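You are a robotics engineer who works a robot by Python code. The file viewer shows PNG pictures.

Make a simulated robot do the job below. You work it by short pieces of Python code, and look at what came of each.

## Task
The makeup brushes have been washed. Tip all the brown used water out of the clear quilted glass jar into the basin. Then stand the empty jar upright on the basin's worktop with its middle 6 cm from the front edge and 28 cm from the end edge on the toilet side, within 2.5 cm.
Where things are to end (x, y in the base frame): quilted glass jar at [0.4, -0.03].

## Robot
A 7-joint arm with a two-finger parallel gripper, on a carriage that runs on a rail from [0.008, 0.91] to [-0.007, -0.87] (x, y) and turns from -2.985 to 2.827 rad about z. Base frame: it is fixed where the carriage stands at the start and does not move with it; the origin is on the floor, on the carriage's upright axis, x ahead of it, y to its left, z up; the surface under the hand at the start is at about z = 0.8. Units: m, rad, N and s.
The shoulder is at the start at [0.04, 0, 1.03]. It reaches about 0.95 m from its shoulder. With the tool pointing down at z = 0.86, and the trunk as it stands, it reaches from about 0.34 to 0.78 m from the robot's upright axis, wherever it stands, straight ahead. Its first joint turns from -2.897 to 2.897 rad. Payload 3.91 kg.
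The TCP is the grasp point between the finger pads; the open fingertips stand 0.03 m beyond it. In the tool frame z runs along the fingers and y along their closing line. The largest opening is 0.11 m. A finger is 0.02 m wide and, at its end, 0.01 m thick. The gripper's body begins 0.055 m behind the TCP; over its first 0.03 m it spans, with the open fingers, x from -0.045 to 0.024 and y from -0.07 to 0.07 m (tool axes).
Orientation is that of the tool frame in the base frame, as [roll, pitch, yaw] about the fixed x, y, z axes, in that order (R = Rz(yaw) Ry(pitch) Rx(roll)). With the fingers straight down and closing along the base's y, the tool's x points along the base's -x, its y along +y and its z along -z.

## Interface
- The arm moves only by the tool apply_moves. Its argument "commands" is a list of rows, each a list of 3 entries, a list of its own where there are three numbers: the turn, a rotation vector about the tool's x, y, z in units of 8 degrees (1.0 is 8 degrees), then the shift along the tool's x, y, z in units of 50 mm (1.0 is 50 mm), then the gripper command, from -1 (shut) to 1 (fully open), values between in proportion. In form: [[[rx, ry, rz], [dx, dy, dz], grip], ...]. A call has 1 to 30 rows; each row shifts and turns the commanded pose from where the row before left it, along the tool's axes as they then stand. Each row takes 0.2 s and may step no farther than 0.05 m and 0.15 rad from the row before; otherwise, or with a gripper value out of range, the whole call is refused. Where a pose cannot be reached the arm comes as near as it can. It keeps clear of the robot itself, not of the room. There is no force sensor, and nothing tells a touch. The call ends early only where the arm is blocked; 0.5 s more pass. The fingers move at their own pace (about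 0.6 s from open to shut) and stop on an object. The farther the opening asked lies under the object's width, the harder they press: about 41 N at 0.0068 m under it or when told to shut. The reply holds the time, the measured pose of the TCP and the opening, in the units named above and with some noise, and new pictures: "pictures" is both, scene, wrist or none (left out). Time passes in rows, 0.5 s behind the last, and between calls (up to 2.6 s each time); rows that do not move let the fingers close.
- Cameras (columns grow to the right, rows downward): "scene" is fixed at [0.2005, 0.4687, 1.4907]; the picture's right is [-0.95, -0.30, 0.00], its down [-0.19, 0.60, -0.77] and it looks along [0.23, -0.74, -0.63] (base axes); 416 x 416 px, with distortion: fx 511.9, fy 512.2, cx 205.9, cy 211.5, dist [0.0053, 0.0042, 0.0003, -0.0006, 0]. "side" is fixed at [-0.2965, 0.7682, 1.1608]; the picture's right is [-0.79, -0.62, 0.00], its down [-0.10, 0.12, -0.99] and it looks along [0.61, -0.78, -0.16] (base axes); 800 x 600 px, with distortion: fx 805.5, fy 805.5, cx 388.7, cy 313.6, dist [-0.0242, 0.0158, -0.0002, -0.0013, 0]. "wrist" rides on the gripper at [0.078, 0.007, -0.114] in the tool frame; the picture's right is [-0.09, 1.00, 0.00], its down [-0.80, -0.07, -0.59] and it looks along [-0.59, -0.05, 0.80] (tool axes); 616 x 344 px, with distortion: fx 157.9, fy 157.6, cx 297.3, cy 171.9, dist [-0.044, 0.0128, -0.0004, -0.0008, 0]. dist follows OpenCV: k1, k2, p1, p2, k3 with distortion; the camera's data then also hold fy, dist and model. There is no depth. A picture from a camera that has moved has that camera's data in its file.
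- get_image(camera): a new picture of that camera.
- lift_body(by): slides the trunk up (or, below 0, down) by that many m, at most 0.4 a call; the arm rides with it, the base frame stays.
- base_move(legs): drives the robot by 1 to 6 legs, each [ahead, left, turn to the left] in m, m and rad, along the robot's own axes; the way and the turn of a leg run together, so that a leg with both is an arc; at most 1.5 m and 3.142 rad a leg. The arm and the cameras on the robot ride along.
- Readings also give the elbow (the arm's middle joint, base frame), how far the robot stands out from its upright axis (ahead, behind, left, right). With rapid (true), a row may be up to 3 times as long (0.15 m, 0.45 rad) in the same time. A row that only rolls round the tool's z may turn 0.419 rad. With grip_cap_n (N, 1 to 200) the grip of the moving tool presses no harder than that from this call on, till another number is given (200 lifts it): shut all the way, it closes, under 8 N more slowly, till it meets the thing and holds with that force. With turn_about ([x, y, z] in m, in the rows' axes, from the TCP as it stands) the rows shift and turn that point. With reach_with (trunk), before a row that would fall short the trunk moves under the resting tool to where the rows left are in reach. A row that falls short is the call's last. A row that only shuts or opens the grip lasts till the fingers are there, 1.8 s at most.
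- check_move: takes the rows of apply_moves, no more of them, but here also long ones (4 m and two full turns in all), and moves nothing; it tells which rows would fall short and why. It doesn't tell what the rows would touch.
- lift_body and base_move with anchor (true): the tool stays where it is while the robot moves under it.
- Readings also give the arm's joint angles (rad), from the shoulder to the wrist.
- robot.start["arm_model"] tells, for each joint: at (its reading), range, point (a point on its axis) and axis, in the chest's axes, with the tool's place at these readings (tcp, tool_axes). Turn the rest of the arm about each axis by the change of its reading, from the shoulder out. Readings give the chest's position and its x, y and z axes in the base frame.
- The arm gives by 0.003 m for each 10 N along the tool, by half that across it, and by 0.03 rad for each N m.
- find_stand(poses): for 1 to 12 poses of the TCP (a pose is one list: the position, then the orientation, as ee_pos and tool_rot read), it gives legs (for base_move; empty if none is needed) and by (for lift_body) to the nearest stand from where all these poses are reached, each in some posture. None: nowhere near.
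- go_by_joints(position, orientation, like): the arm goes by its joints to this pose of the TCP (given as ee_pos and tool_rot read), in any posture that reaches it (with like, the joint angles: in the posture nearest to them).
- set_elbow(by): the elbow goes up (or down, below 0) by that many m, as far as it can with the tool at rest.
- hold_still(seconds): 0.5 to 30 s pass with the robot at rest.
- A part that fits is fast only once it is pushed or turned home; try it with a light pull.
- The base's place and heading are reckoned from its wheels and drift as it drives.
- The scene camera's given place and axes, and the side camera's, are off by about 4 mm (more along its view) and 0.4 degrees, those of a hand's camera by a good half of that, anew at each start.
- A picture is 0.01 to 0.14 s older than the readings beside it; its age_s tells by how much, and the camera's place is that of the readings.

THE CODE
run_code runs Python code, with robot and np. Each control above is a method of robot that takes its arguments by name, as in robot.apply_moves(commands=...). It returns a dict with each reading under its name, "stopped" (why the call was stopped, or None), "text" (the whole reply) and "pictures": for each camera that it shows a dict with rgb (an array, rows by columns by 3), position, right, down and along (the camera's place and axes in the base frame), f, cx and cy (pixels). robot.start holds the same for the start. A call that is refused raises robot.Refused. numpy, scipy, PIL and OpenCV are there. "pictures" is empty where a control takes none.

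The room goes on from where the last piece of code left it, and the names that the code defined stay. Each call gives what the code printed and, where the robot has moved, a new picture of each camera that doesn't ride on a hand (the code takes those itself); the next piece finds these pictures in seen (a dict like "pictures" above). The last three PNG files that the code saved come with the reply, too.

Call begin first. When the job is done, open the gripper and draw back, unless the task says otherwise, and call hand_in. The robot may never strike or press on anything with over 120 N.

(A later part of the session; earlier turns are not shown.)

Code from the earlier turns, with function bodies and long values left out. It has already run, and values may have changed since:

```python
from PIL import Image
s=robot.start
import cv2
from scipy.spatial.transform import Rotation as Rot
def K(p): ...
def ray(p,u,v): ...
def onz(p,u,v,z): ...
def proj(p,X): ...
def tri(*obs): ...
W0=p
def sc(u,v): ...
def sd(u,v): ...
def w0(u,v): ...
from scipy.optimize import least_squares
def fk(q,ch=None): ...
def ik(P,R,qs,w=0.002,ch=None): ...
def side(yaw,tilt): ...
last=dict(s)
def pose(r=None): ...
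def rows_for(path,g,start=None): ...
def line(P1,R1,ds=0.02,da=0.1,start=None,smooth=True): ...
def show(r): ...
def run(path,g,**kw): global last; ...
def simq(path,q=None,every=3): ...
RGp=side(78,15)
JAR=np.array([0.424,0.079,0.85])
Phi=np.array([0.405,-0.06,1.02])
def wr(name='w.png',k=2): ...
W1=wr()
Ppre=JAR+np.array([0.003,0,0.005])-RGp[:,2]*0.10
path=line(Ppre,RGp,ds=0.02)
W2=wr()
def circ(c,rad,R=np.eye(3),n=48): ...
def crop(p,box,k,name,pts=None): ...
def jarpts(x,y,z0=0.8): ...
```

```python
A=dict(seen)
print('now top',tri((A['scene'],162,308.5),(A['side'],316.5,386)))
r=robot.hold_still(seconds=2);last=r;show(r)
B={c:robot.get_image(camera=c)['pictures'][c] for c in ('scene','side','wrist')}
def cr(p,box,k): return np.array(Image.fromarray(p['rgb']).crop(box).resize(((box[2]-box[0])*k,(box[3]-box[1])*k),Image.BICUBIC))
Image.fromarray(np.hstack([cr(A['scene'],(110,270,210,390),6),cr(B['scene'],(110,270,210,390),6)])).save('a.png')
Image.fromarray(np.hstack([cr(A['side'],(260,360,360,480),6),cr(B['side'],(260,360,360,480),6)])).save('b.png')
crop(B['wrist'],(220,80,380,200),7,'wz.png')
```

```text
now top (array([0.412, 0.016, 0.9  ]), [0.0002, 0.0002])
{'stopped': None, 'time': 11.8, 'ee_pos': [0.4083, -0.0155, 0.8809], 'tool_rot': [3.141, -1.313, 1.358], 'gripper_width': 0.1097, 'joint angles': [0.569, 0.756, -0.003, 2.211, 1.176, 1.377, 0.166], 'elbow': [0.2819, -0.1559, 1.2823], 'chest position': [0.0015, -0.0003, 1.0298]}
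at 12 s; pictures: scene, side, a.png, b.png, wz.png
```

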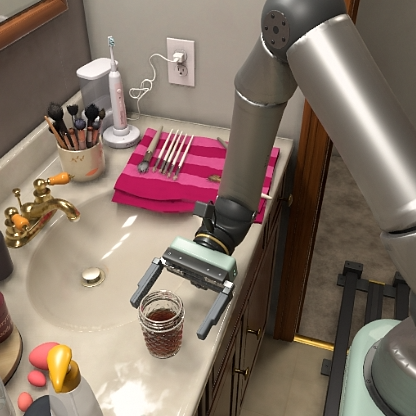

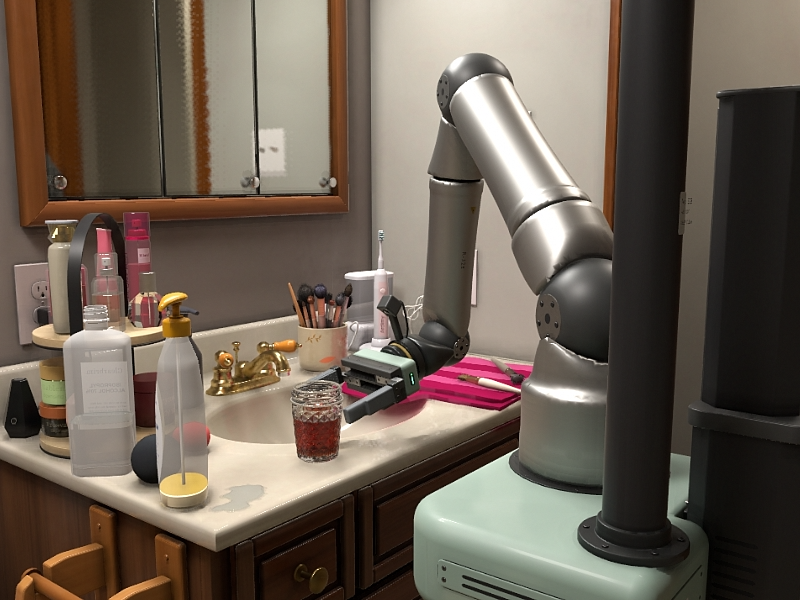

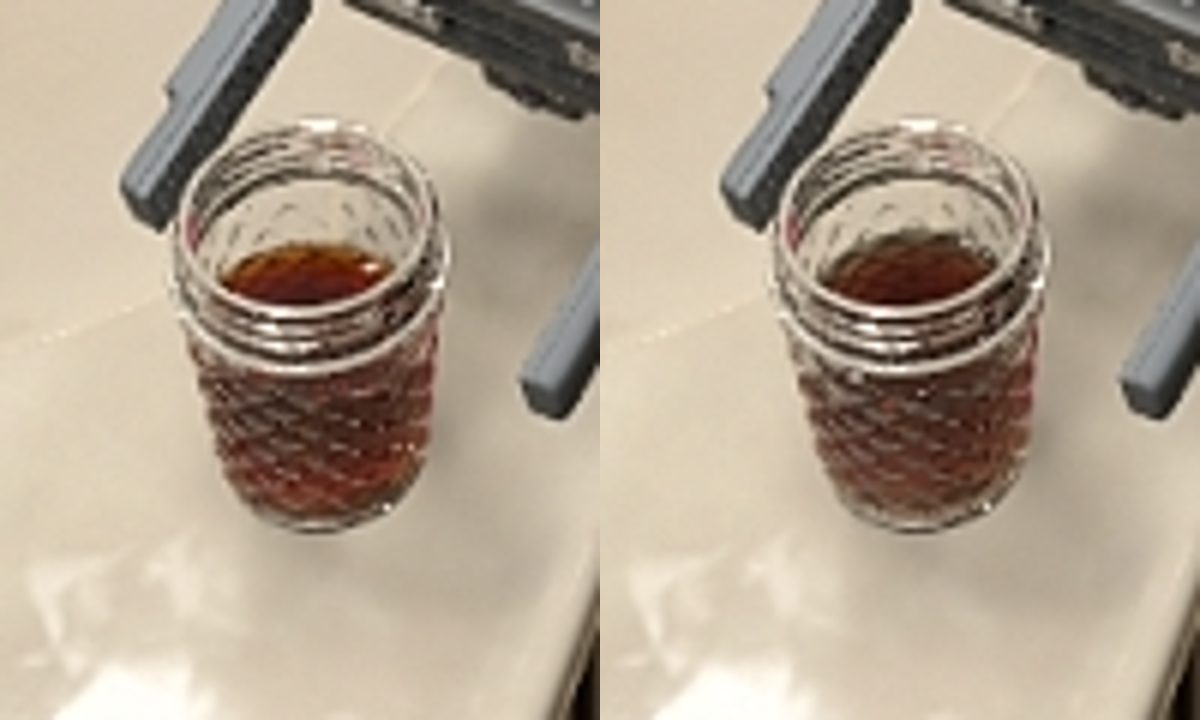

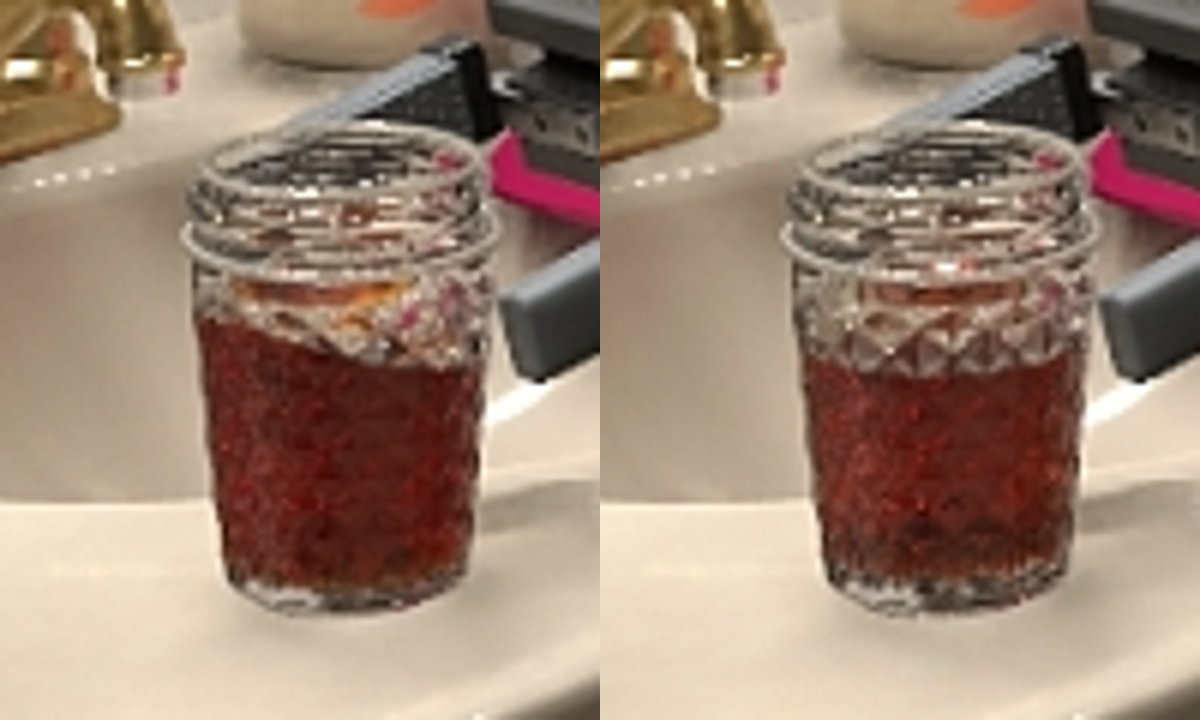

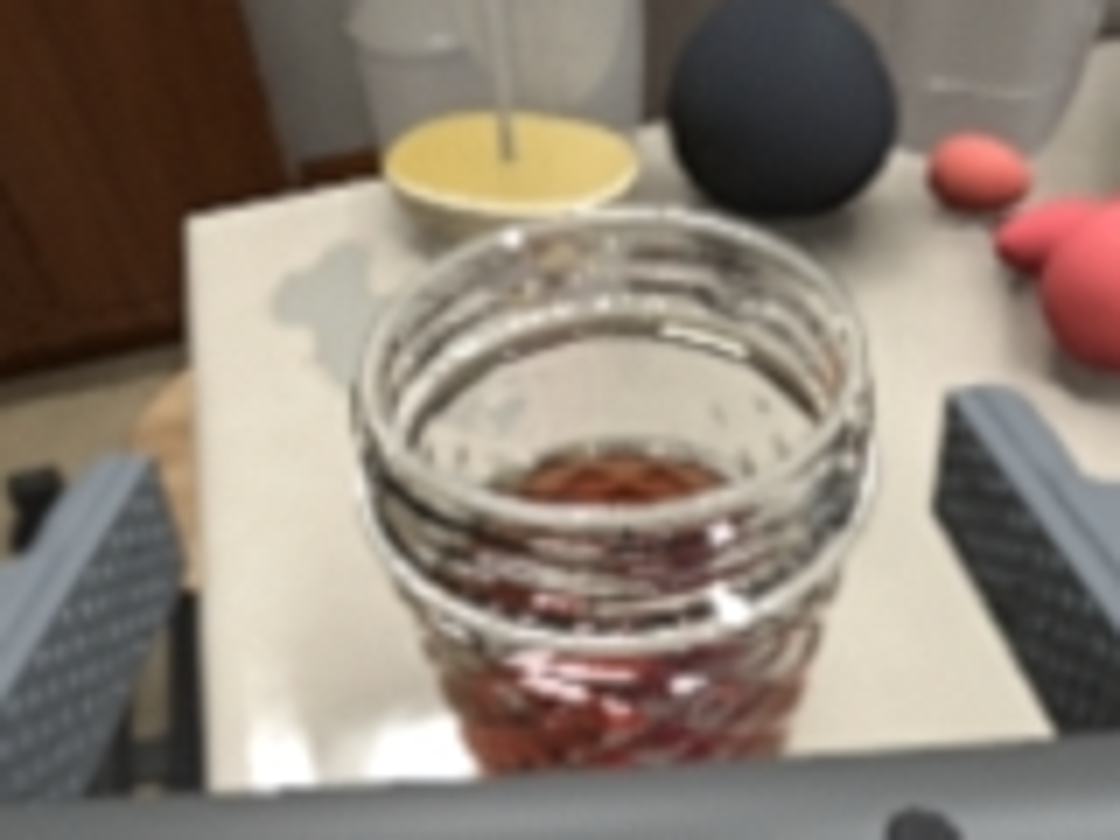

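```python
Wb=B['wrist']
rim=[(620,212),(515,235),(420,300),(368,390),(400,460),(480,510),(600,527),(720,505),(820,450),(858,370),(820,280),(730,225)]
rim=np.array([((u+.5)/7-.5+220,(v+.5)/7-.5+80) for u,v in rim])
def fitc(p,uv,z):
    X=np.array([onz(p,u,v,z) for u,v in uv])
    r=least_squares(lambda a:np.linalg.norm(X[:,:2]-a[:2],axis=1)-a[2],np.r_[X[:,:2].mean(0),0.03]);return r.x.round(4).tolist(),np.abs(r.fun).max().round(4)
for z in (0.895,0.899,0.903): print(z,fitc(Wb,rim,z))
P,R=pose()
tips=np.array([P+R@np.array([sx*0.01,sy*yy,0.03]) for sx in (-1,1) for sy in (-1,1) for yy in (0.055,0.065)])
pts=np.r_[tips,jarpts(.412,.016)]
crop(B['scene'],(110,250,240,380),8,'a.png',pts)
crop(B['side'],(270,350,400,480),8,'b.png',pts)
crop(Wb,(210,80,400,200),6,'wz.png',pts)
```

```text
0.895 ([0.4266, 0.0133, 0.0324], np.float64(0.0022))
0.899 ([0.4253, 0.0081, 0.0309], np.float64(0.0021))
0.903 ([0.424, 0.0028, 0.0295], np.float64(0.002))
at 12 s; pictures: a.png, b.png, wz.png
```

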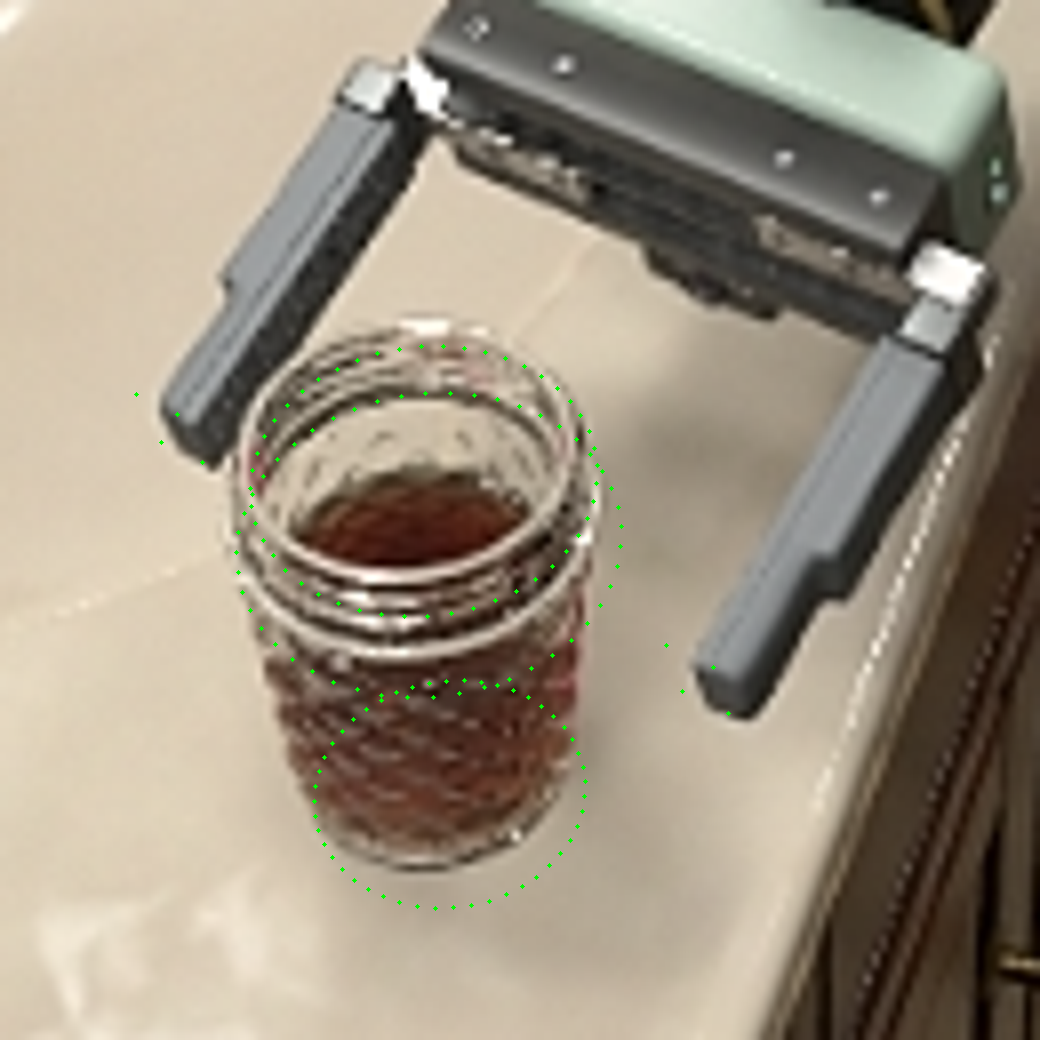

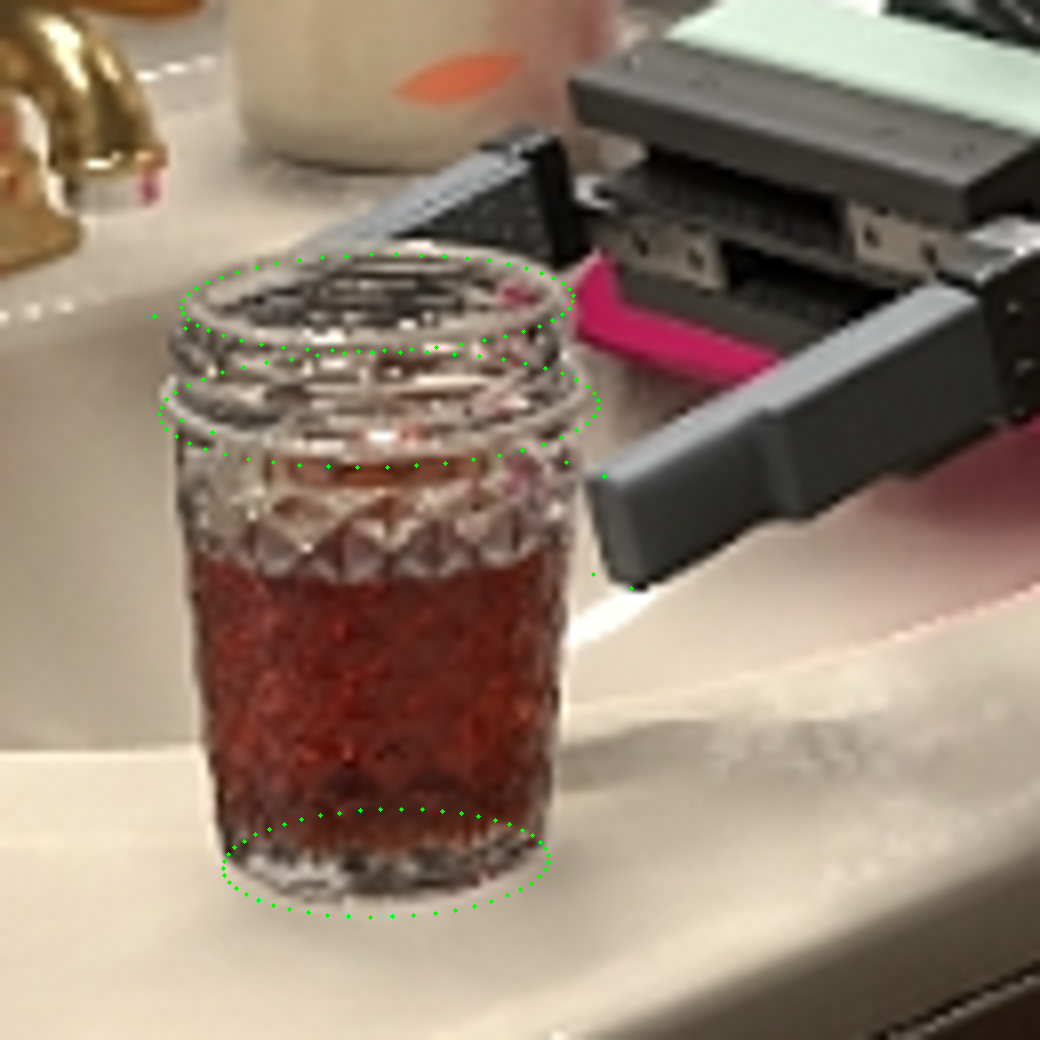

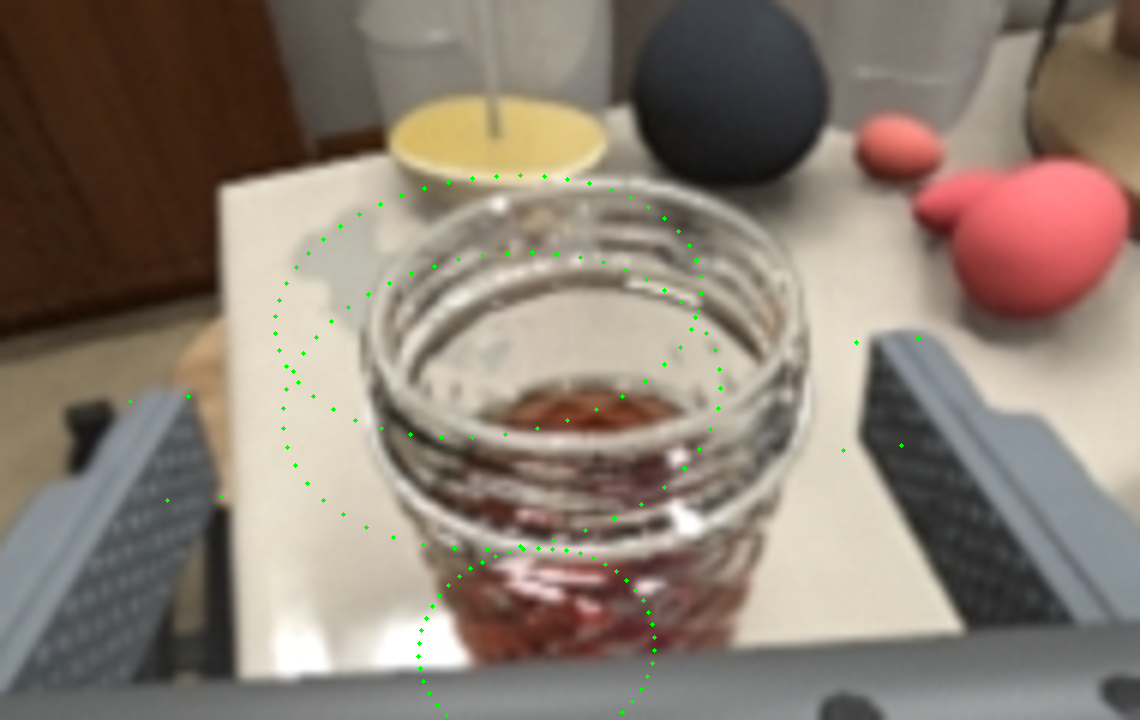

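```python
def cal(p,name):
    q=dict(p);du,dv={'scene':(3.7,1.5),'side':(2.7,0.0),'wrist':(1.0,-1.0)}[name];q['cx']=p['cx']+du;q['cy']=p['cy']+dv;return q
SCc,SDc=cal(B['scene'],'scene'),cal(B['side'],'side')
def c8(u,v,x0,y0,k=8): return ((u+.5)/k-.5+x0,(v+.5)/k-.5+y0)
print('top',tri((SCc,*c8(412,455,110,250)),(SDc,*c8(377,297,270,350))))
print('top3',tri((SCc,*c8(412,455,110,250)),(SDc,*c8(377,297,270,350)),(cal(Wb,'wrist'),*c8(592,300,210,80,6))))
print('bottom',tri((SCc,*c8(434,757,110,250)),(SDc,*c8(385,845,270,350))))
for z in (0.895,0.899,0.903): print(z,fitc(cal(Wb,'wrist'),rim,z))
SC=cal(s['pictures']['scene'],'scene');SD=cal(s['pictures']['side'],'side')
print('corner',tri(sd(650,850),(cal(W0,'wrist'),544.8,51.8),(cal(Wb,'wrist'),*c8(220,186,210,80,6))))
print('spout',tri(sc(225,655),sd(855,370)))
for uv in [(878,420),(783,668),(660,1000),(560,1240),(600,690),(560,830),(450,940),(280,995),(130,945),(80,850),(130,700),(330,575)]:
    print(uv,onz(*sc(*uv),0.802).round(3))
print('drain',tri(sc(275,822),(cal(W0,'wrist'),333.3,159.8),(cal(Wb,'wrist'),545,310)))
```

```text
top (array([0.423, 0.009, 0.896]), [0.0002, 0.0002])
top3 (array([0.424, 0.009, 0.896]), [0.0011, 0.0004, 0.0014])
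bottom (array([0.425, 0.007, 0.8  ]), [0.0001, 0.0001])
0.895 ([0.4254, 0.0122, 0.0321], np.float64(0.002))
0.899 ([0.4241, 0.007, 0.0306], np.float64(0.0019))
0.903 ([0.4228, 0.0017, 0.0292], np.float64(0.0018))
corner (array([0.343, 0.251, 0.799]), [0.0005, 0.0013, 0.0017])
spout (array([ 0.694, -0.196,  0.838]), [0.0001, 0.0001])
(878, 420) [ 0.343 -0.683  0.802]
(783, 668) [ 0.345 -0.337  0.802]
(660, 1000) [ 0.345 -0.041  0.802]
(560, 1240) [0.35  0.109 0.802]
(600, 690) [ 0.459 -0.277  0.802]
(560, 830) [ 0.441 -0.145  0.802]
(450, 940) [ 0.472 -0.045  0.802]
(280, 995) [0.546 0.019 0.802]
(130, 945) [0.644 0.014 0.802]
(80, 850) [ 0.713 -0.041  0.802]
(130, 700) [ 0.758 -0.171  0.802]
(330, 575) [ 0.693 -0.339  0.802]
drain (array([ 0.674, -0.189,  0.688]), [0.0044, 0.0092, 0.0055])
at 12 s; pictures: none, as the robot has not moved
```

```python
JAR=np.array([0.4242,0.009,0.85])
h=np.array([np.cos(np.radians(78)),np.sin(np.radians(78)),0])
PG=JAR-0.004*h
p1=line(PG-0.022*h+[0,0,0.012],RGp,ds=0.01)
p2=line(PG,RGp,ds=0.01,start=p1[-1])
r=run(p1+p2,1)
def look():
    d={c:cal(robot.get_image(camera=c)['pictures'][c],c) for c in ('scene','side','wrist')};return d
C=look()
Image.fromarray(np.hstack([cr(C['scene'],(100,240,250,390),5),cr(C['side'],(260,340,410,490),5)])).save('a.png')
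Image.fromarray(C['wrist']['rgb']).resize((1232,688),Image.LANCZOS).save('w.png')
```

```text
{'stopped': None, 'time': 13.9, 'ee_pos': [0.4233, 0.0043, 0.8501], 'tool_rot': [3.129, -1.305, 1.372], 'gripper_width': 0.1097, 'joint angles': [0.532, 0.84, 0.031, 2.178, 1.237, 1.323, 0.126], 'elbow': [0.3038, -0.1523, 1.2574], 'chest position': [0.0016, -0.0003, 1.0298]}
at 14 s; pictures: scene, side, a.png, w.png
```

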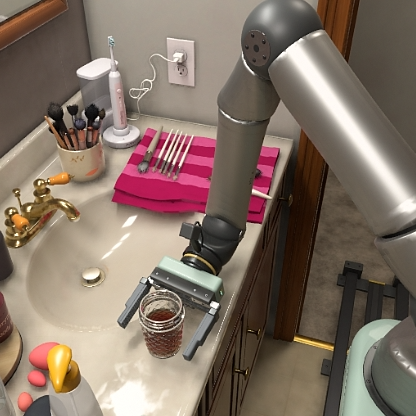

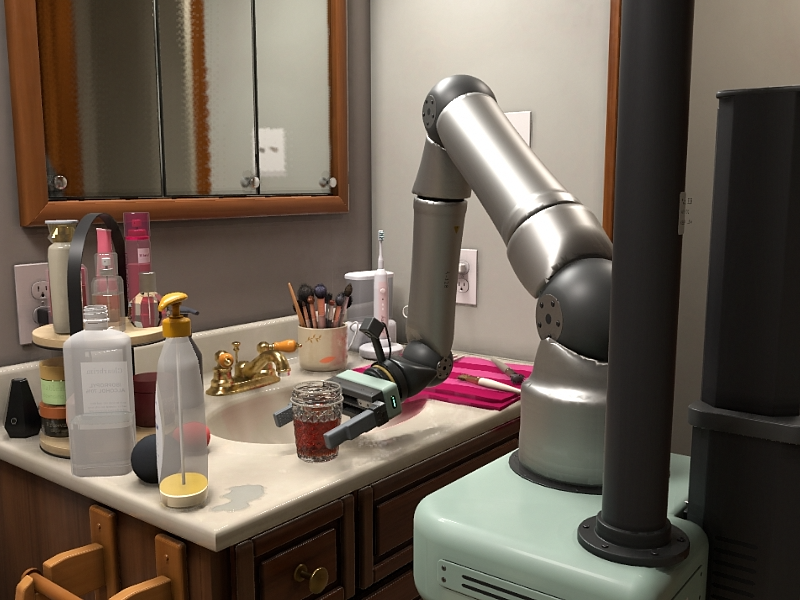

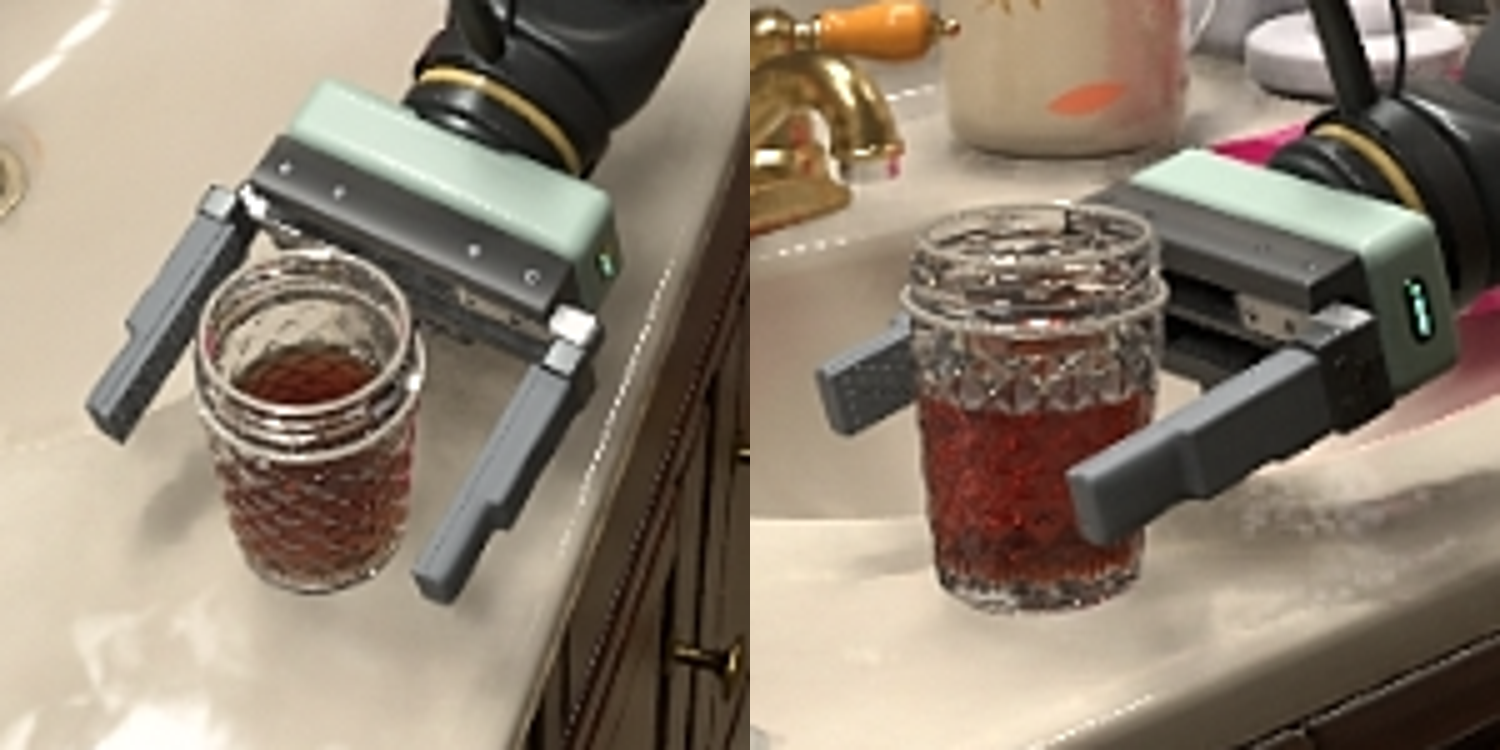

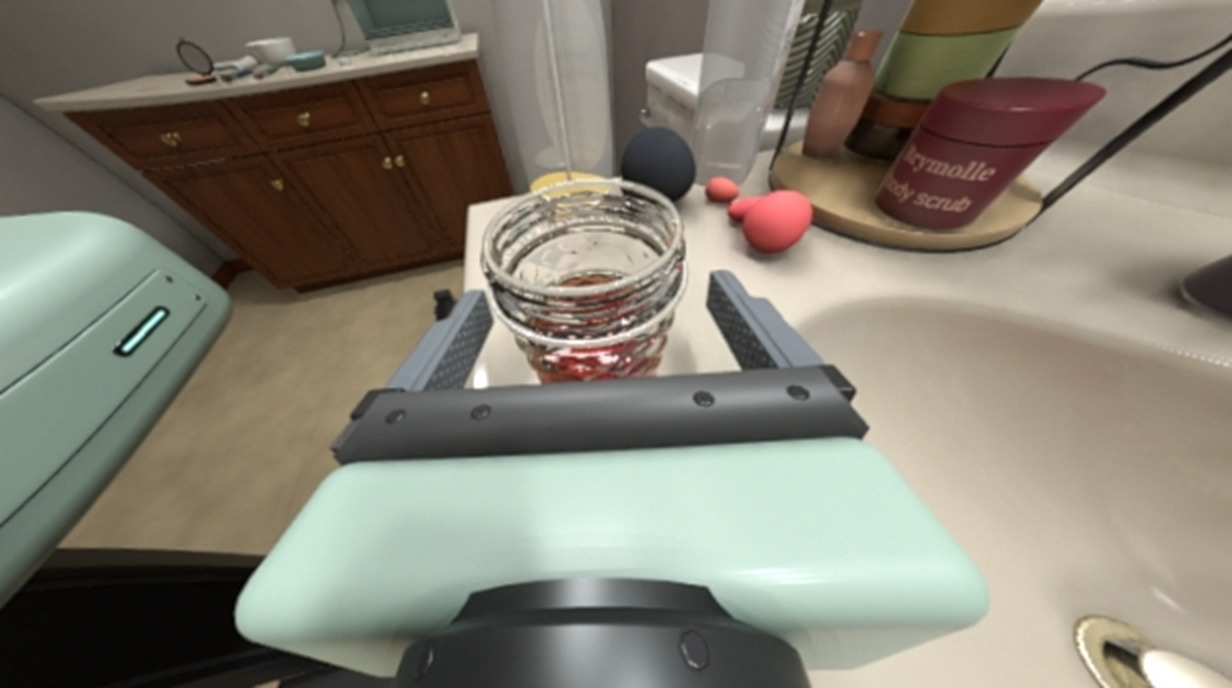

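```python
Z=[0,0,0]
r=robot.apply_moves(commands=[[Z,Z,0.6],[Z,Z,0.35],[Z,Z,0.2],[Z,Z,0.0],[Z,Z,-1],[Z,Z,-1]],grip_cap_n=30);last=r;show(r)
Pg,Rg=pose()
if 0.055<r['gripper_width']<0.07:
    r=run(line(Pg+[0,0,0.03],Rg,ds=0.006),-1)
C=look()
Image.fromarray(np.hstack([cr(C['scene'],(100,240,250,390),5),cr(C['side'],(260,330,410,480),5)])).save('a.png')
Image.fromarray(C['wrist']['rgb']).resize((1232,688),Image.LANCZOS).save('w.png')
```

```text
{'stopped': None, 'time': 16.7, 'ee_pos': [0.4231, 0.0044, 0.8504], 'tool_rot': [3.136, -1.302, 1.372], 'gripper_width': 0.0637, 'joint angles': [0.531, 0.838, 0.03, 2.175, 1.229, 1.323, 0.133], 'elbow': [0.3038, -0.1523, 1.2574], 'chest position': [0.0015, -0.0003, 1.0298]}
{'stopped': None, 'time': 18.5, 'ee_pos': [0.4228, 0.005, 0.879], 'tool_rot': [-3.14, -1.301, 1.366], 'gripper_width': 0.0637, 'joint angles': [0.529, 0.756, 0.03, 2.201, 1.218, 1.342, 0.187], 'elbow': [0.2878, -0.1485, 1.2805], 'chest position': [0.0015, -0.0003, 1.0298]}
at 19 s; pictures: scene, side, a.png, w.png
```

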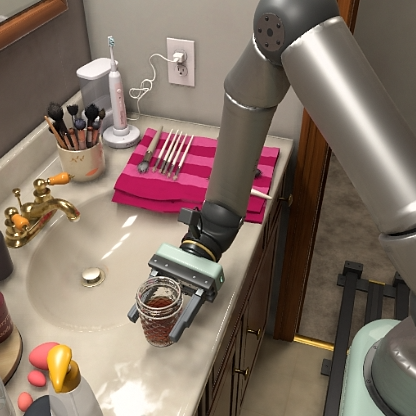

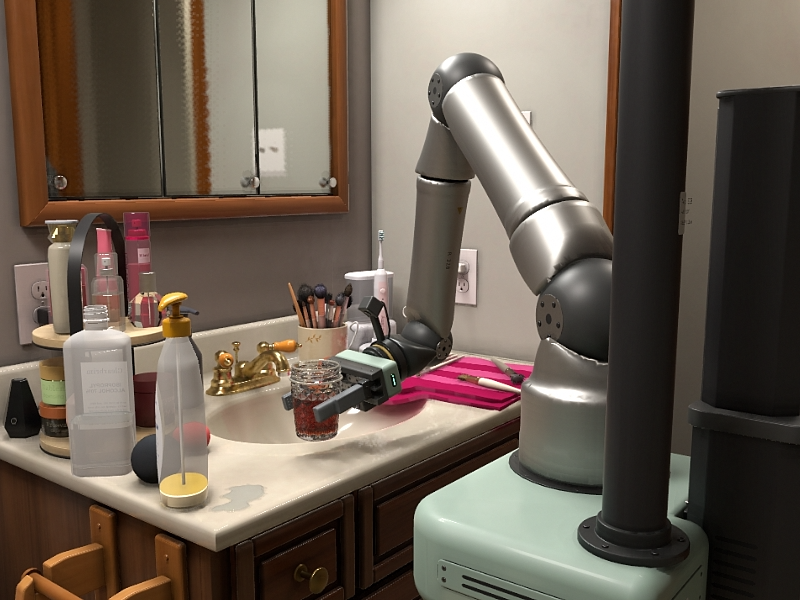

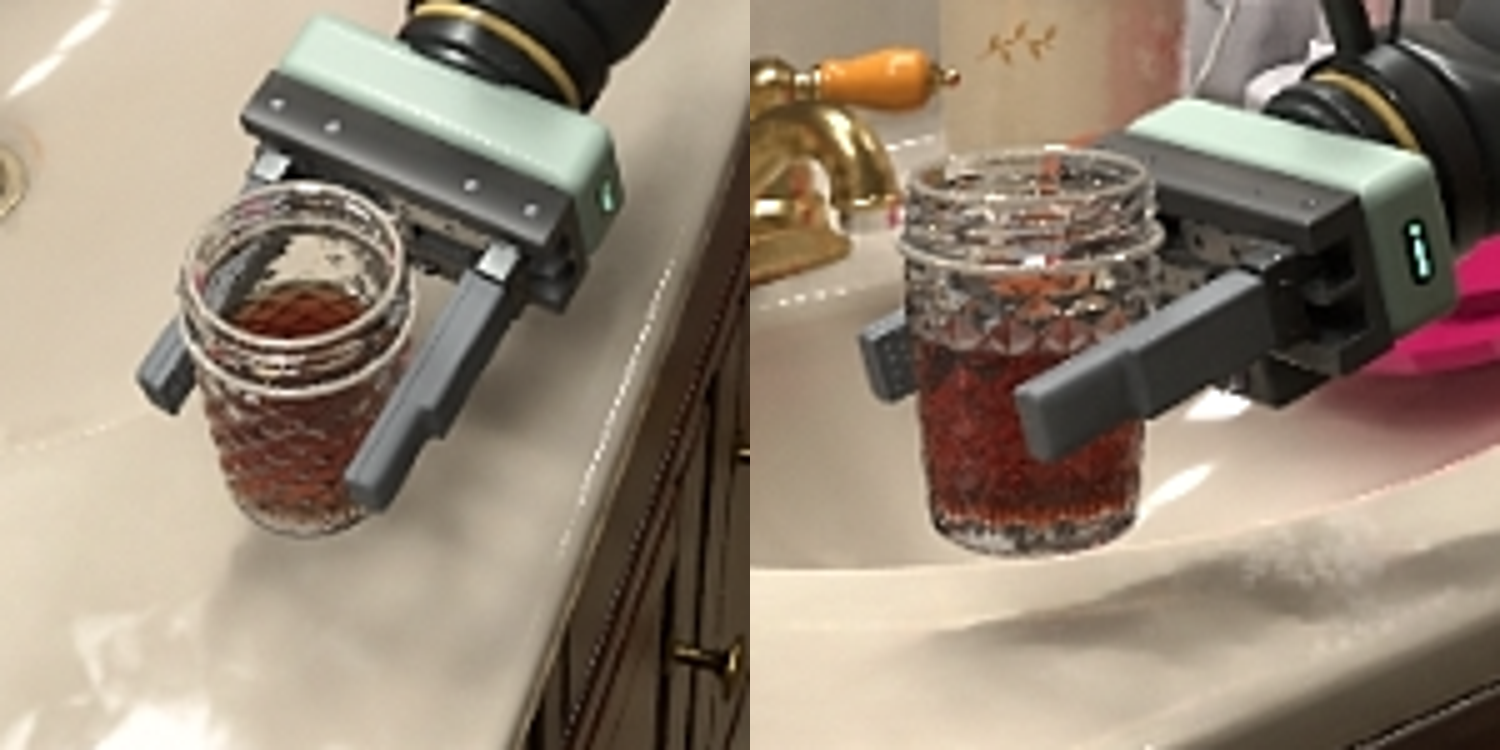

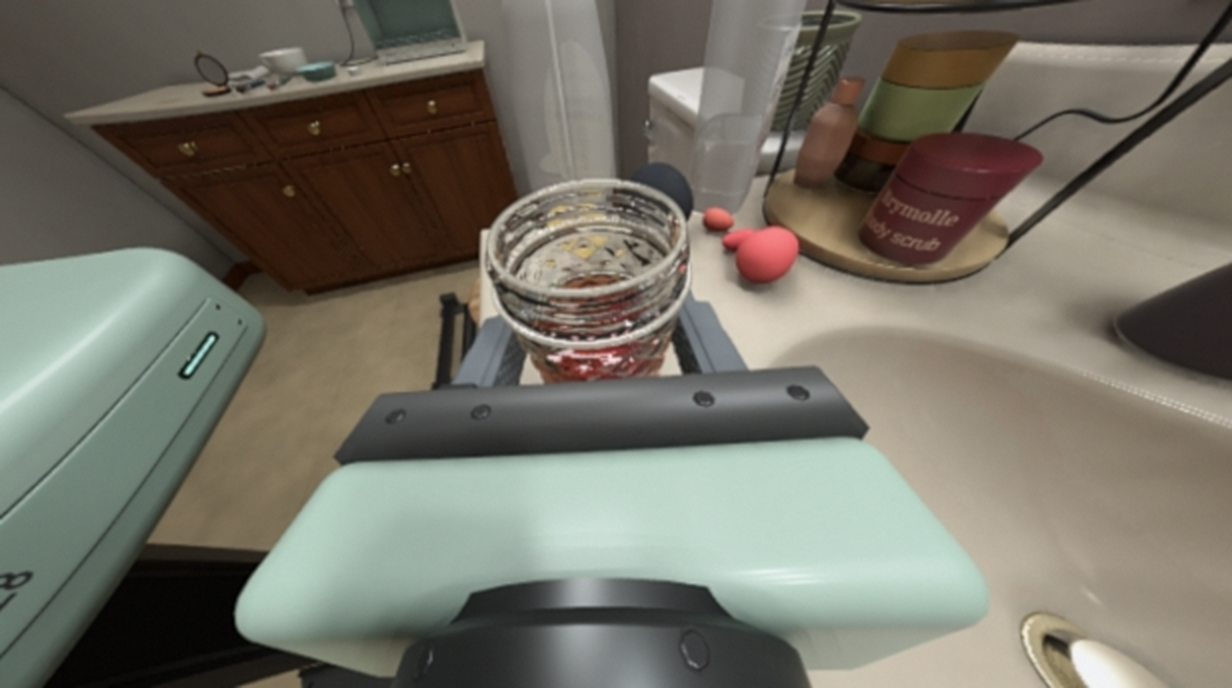

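```python
RP=side(74,15);PP=np.array([0.545,-0.115,0.875])
p1=line([0.545,-0.115,0.885],RP,ds=0.011)
p2=line(PP,RP,ds=0.01,start=p1[-1])
r=run(p1+p2,-1)
def rolled(deg): return RP@Rot.from_rotvec([0,0,np.radians(deg)]).as_matrix()
pp=[(PP,rolled(a)) for a in range(8,152,8)]
simq(pp,every=4)
print(robot.check_move(commands=rows_for(pp,-1))['text'])
upT=Rg.T@np.array([0,0,1.]);cT=Rg.T@(np.array([0.4235,0.009,0.896])-Pg)
def lip(P,R):
    a=R@upT;c=P+R@cT;d=np.array([0,0,-1.])+a*a[2];d/=np.linalg.norm(d)+1e-9
    return np.degrees(np.arccos(a[2])).round(1),c+0.032*d
for a in (45,60,90,120,145): print(a,lip(PP,rolled(a)),'cam',PP+rolled(a)@np.array([0.1,0.007,-0.114]))
C=look()
Image.fromarray(C['wrist']['rgb']).resize((1232,688),Image.LANCZOS).save('w.png')
```

```text
{'stopped': None, 'time': 23.8, 'ee_pos': [0.5456, -0.1157, 0.8746], 'tool_rot': [-3.133, -1.309, 1.283], 'gripper_width': 0.0637, 'joint angles': [0.593, 0.951, -0.003, 1.663, 1.171, 1.501, 0.501], 'elbow': [0.313, -0.1858, 1.2214], 'chest position': [0.0016, -0.0003, 1.0298]}
0 [ 0.545 -0.115  0.875] [ 0.583  0.947 -0.019  1.673  1.179  1.508  0.63 ] 0.0 wrist [ 0.49  -0.305  0.928] elb [ 0.317 -0.183  1.221]
4 [ 0.545 -0.115  0.875] [ 0.541  0.948 -0.076  1.673  1.21   1.541  1.175] 0.0 wrist [ 0.49  -0.305  0.928] elb [ 0.324 -0.173  1.221]
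8 [ 0.545 -0.115  0.875] [ 0.502  0.952 -0.129  1.673  1.239  1.572  1.723] 0.0 wrist [ 0.49  -0.305  0.928] elb [ 0.329 -0.164  1.22 ]
12 [ 0.545 -0.115  0.875] [ 0.466  0.956 -0.178  1.673  1.265  1.602  2.271] 0.0 wrist [ 0.49  -0.305  0.928] elb [ 0.335 -0.155  1.219]
16 [ 0.545 -0.115  0.875] [ 0.433  0.962 -0.224  1.673  1.29   1.63   2.821] 0.0 wrist [ 0.49  -0.305  0.928] elb [ 0.34  -0.147  1.217]
17 [ 0.545 -0.115  0.875] [ 0.425  0.963 -0.234  1.673  1.296  1.637  2.959] 0.0 wrist [ 0.49  -0.305  0.928] elb [ 0.341 -0.146  1.217]
every row is in reach
45 (np.float64(43.4), array([ 0.597, -0.132,  0.886])) cam [ 0.592 -0.225  0.968]
60 (np.float64(57.8), array([ 0.597, -0.134,  0.872])) cam [ 0.604 -0.235  0.947]
90 (np.float64(86.1), array([ 0.588, -0.136,  0.846])) cam [ 0.61  -0.25   0.898]
120 (np.float64(113.5), array([ 0.57 , -0.13 ,  0.826])) cam [ 0.591 -0.258  0.85 ]
145 (np.float64(134.0), array([ 0.553, -0.12 ,  0.818])) cam [ 0.558 -0.256  0.822]
at 24 s; pictures: scene, side, w.png
```

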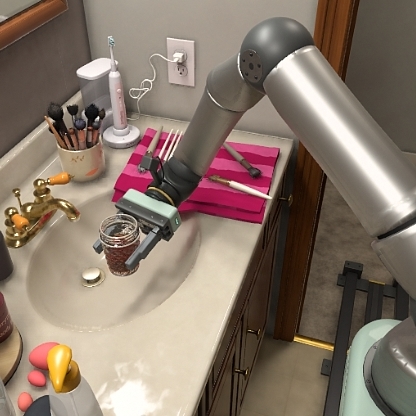

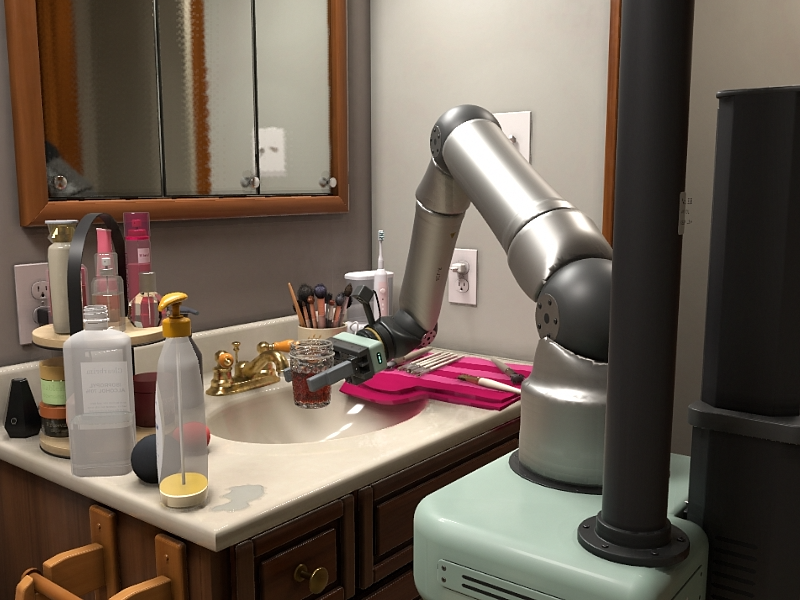

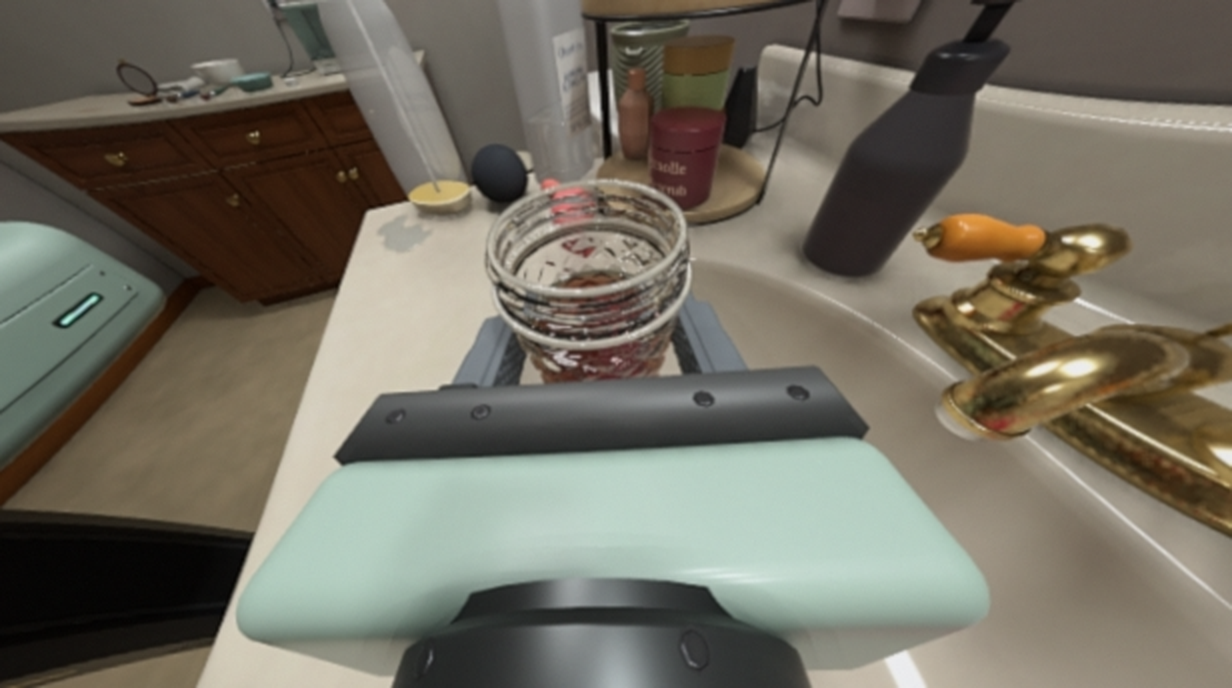

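```python
angs=list(np.arange(4,41,4))+list(np.arange(42,67,1.5))
r=run([(PP,rolled(a)) for a in angs],-1,pictures='both')
C=look()
Image.fromarray(np.hstack([cr(C['scene'],(20,160,200,340),4),cr(C['side'],(220,290,400,470),4)])).save('a.png')
Image.fromarray(C['wrist']['rgb']).resize((1232,688),Image.LANCZOS).save('w.png')
Image.fromarray(cr(r['pictures']['scene'],(20,160,200,340),4)).save('b.png')
```

```text
{'stopped': None, 'time': 29.4, 'ee_pos': [0.5453, -0.115, 0.8751], 'tool_rot': [-1.852, -0.413, -0.17], 'gripper_width': 0.0637, 'joint angles': [0.52, 0.949, -0.105, 1.674, 1.234, 1.559, 1.614], 'elbow': [0.3253, -0.1693, 1.2233], 'chest position': [0.0016, -0.0003, 1.0298]}
at 31 s; pictures: scene, side, a.png, w.png, b.png
```

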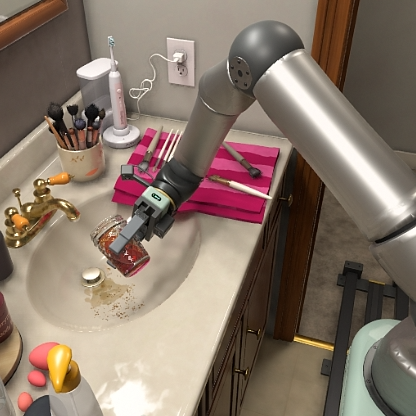

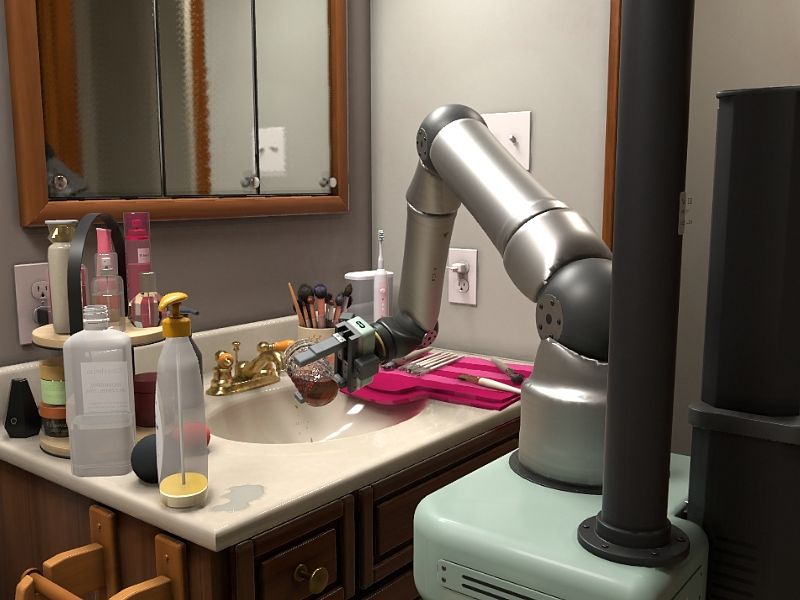

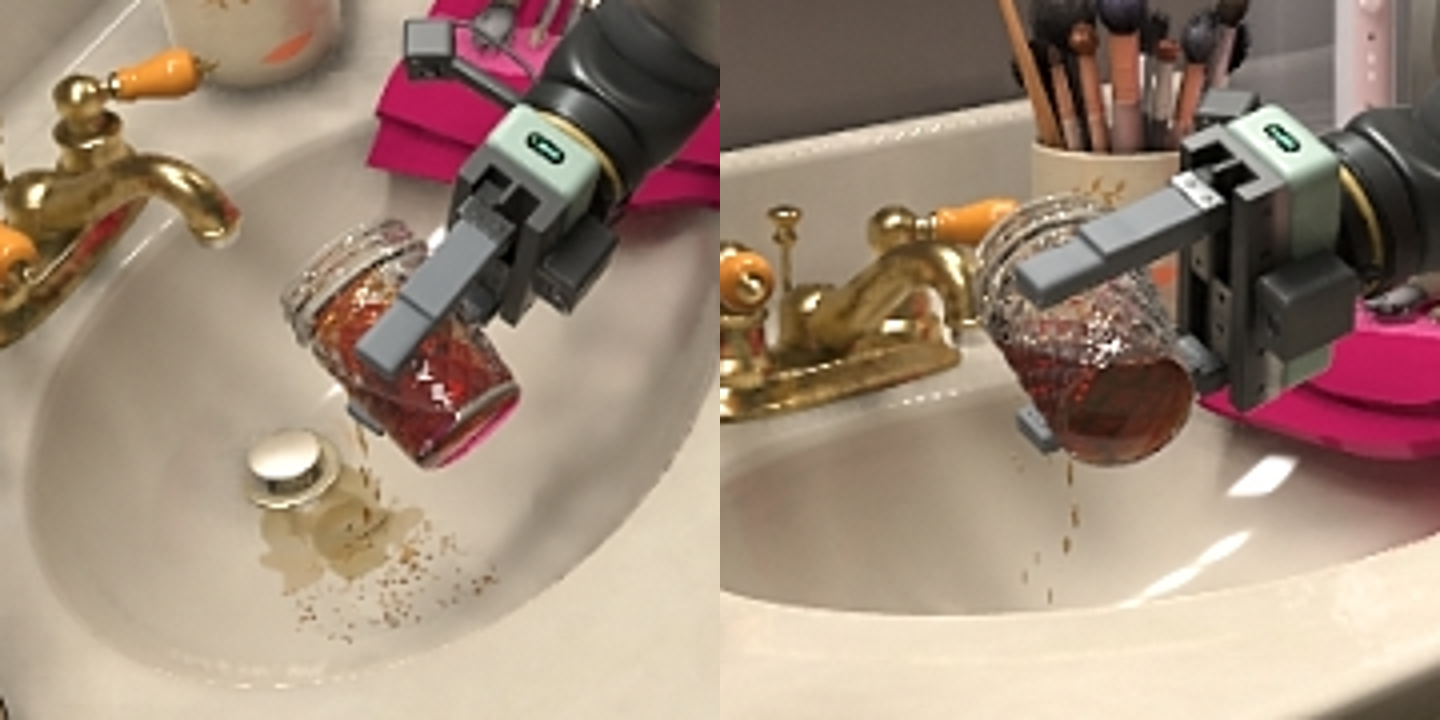

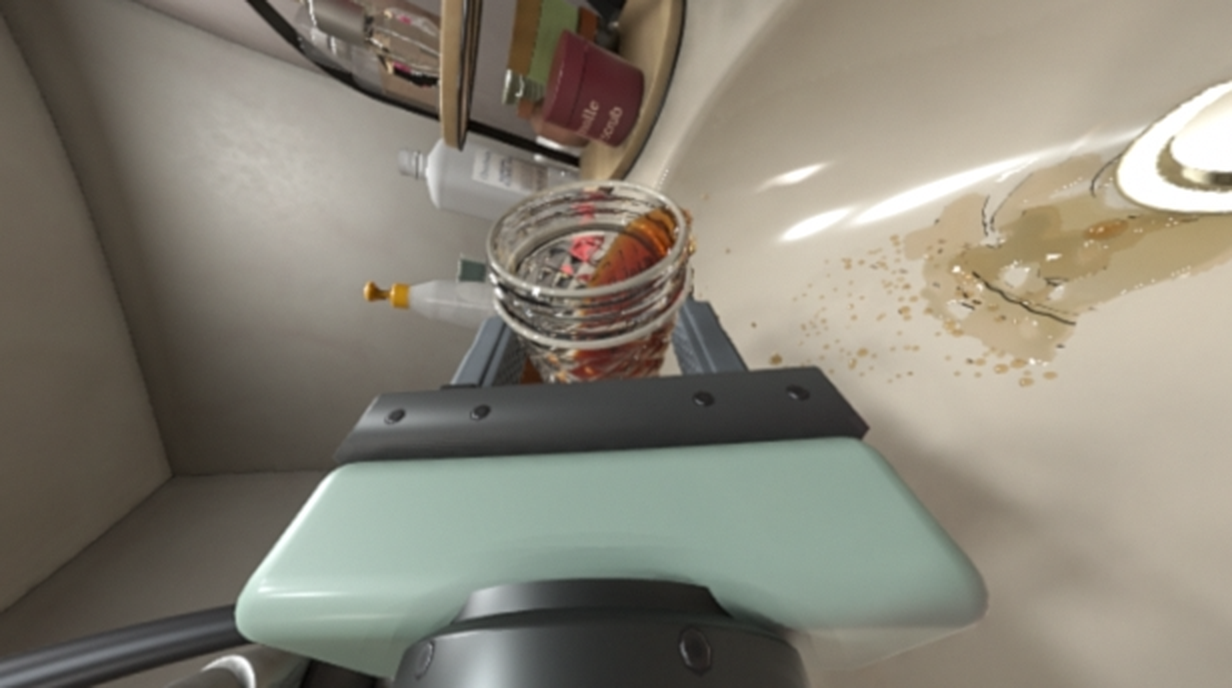

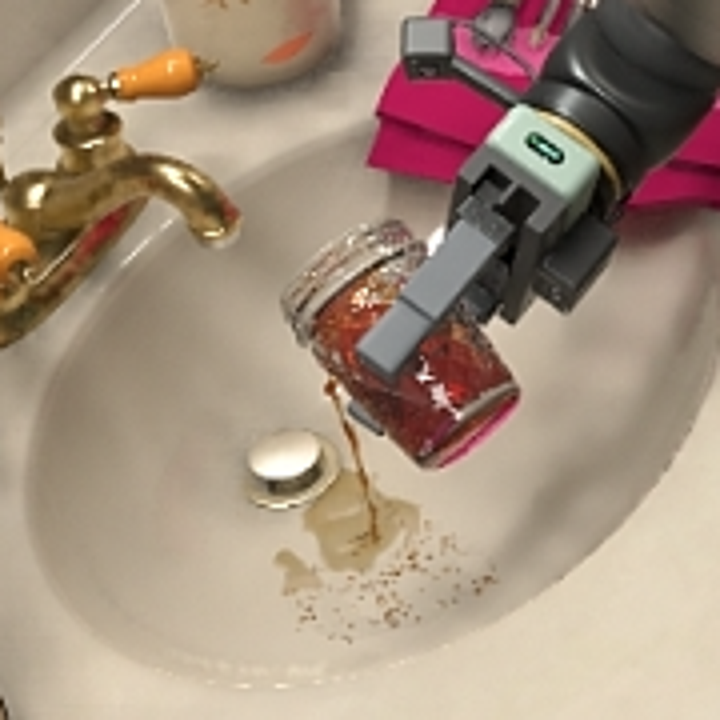

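```python
angs=list(np.arange(68,101,2))+list(np.arange(103,137,3))
r=run([(PP+np.array([0.012,-0.003,0.008])*np.clip((a-85)/50,0,1),rolled(a)) for a in angs],-1,pictures='both')
r2=robot.hold_still(seconds=4);last=r2
C=look()
Image.fromarray(np.hstack([cr(C['scene'],(20,160,200,340),4),cr(C['side'],(220,290,400,470),4)])).save('a.png')
Image.fromarray(C['wrist']['rgb']).resize((1232,688),Image.LANCZOS).save('w.png')
print(lip(*pose()))
```

```text
{'stopped': None, 'time': 40.7, 'ee_pos': [0.5548, -0.1175, 0.8818], 'tool_rot': [-1.945, 0.775, -0.551], 'gripper_width': 0.0635, 'joint angles': [0.436, 0.958, -0.215, 1.632, 1.29, 1.632, 2.873], 'elbow': [0.3358, -0.1489, 1.2192], 'chest position': [0.0003, 0.0003, 1.029]}
(np.float64(127.2), array([ 0.568, -0.127,  0.827]))
at 45 s; pictures: scene, side, a.png, w.png
```

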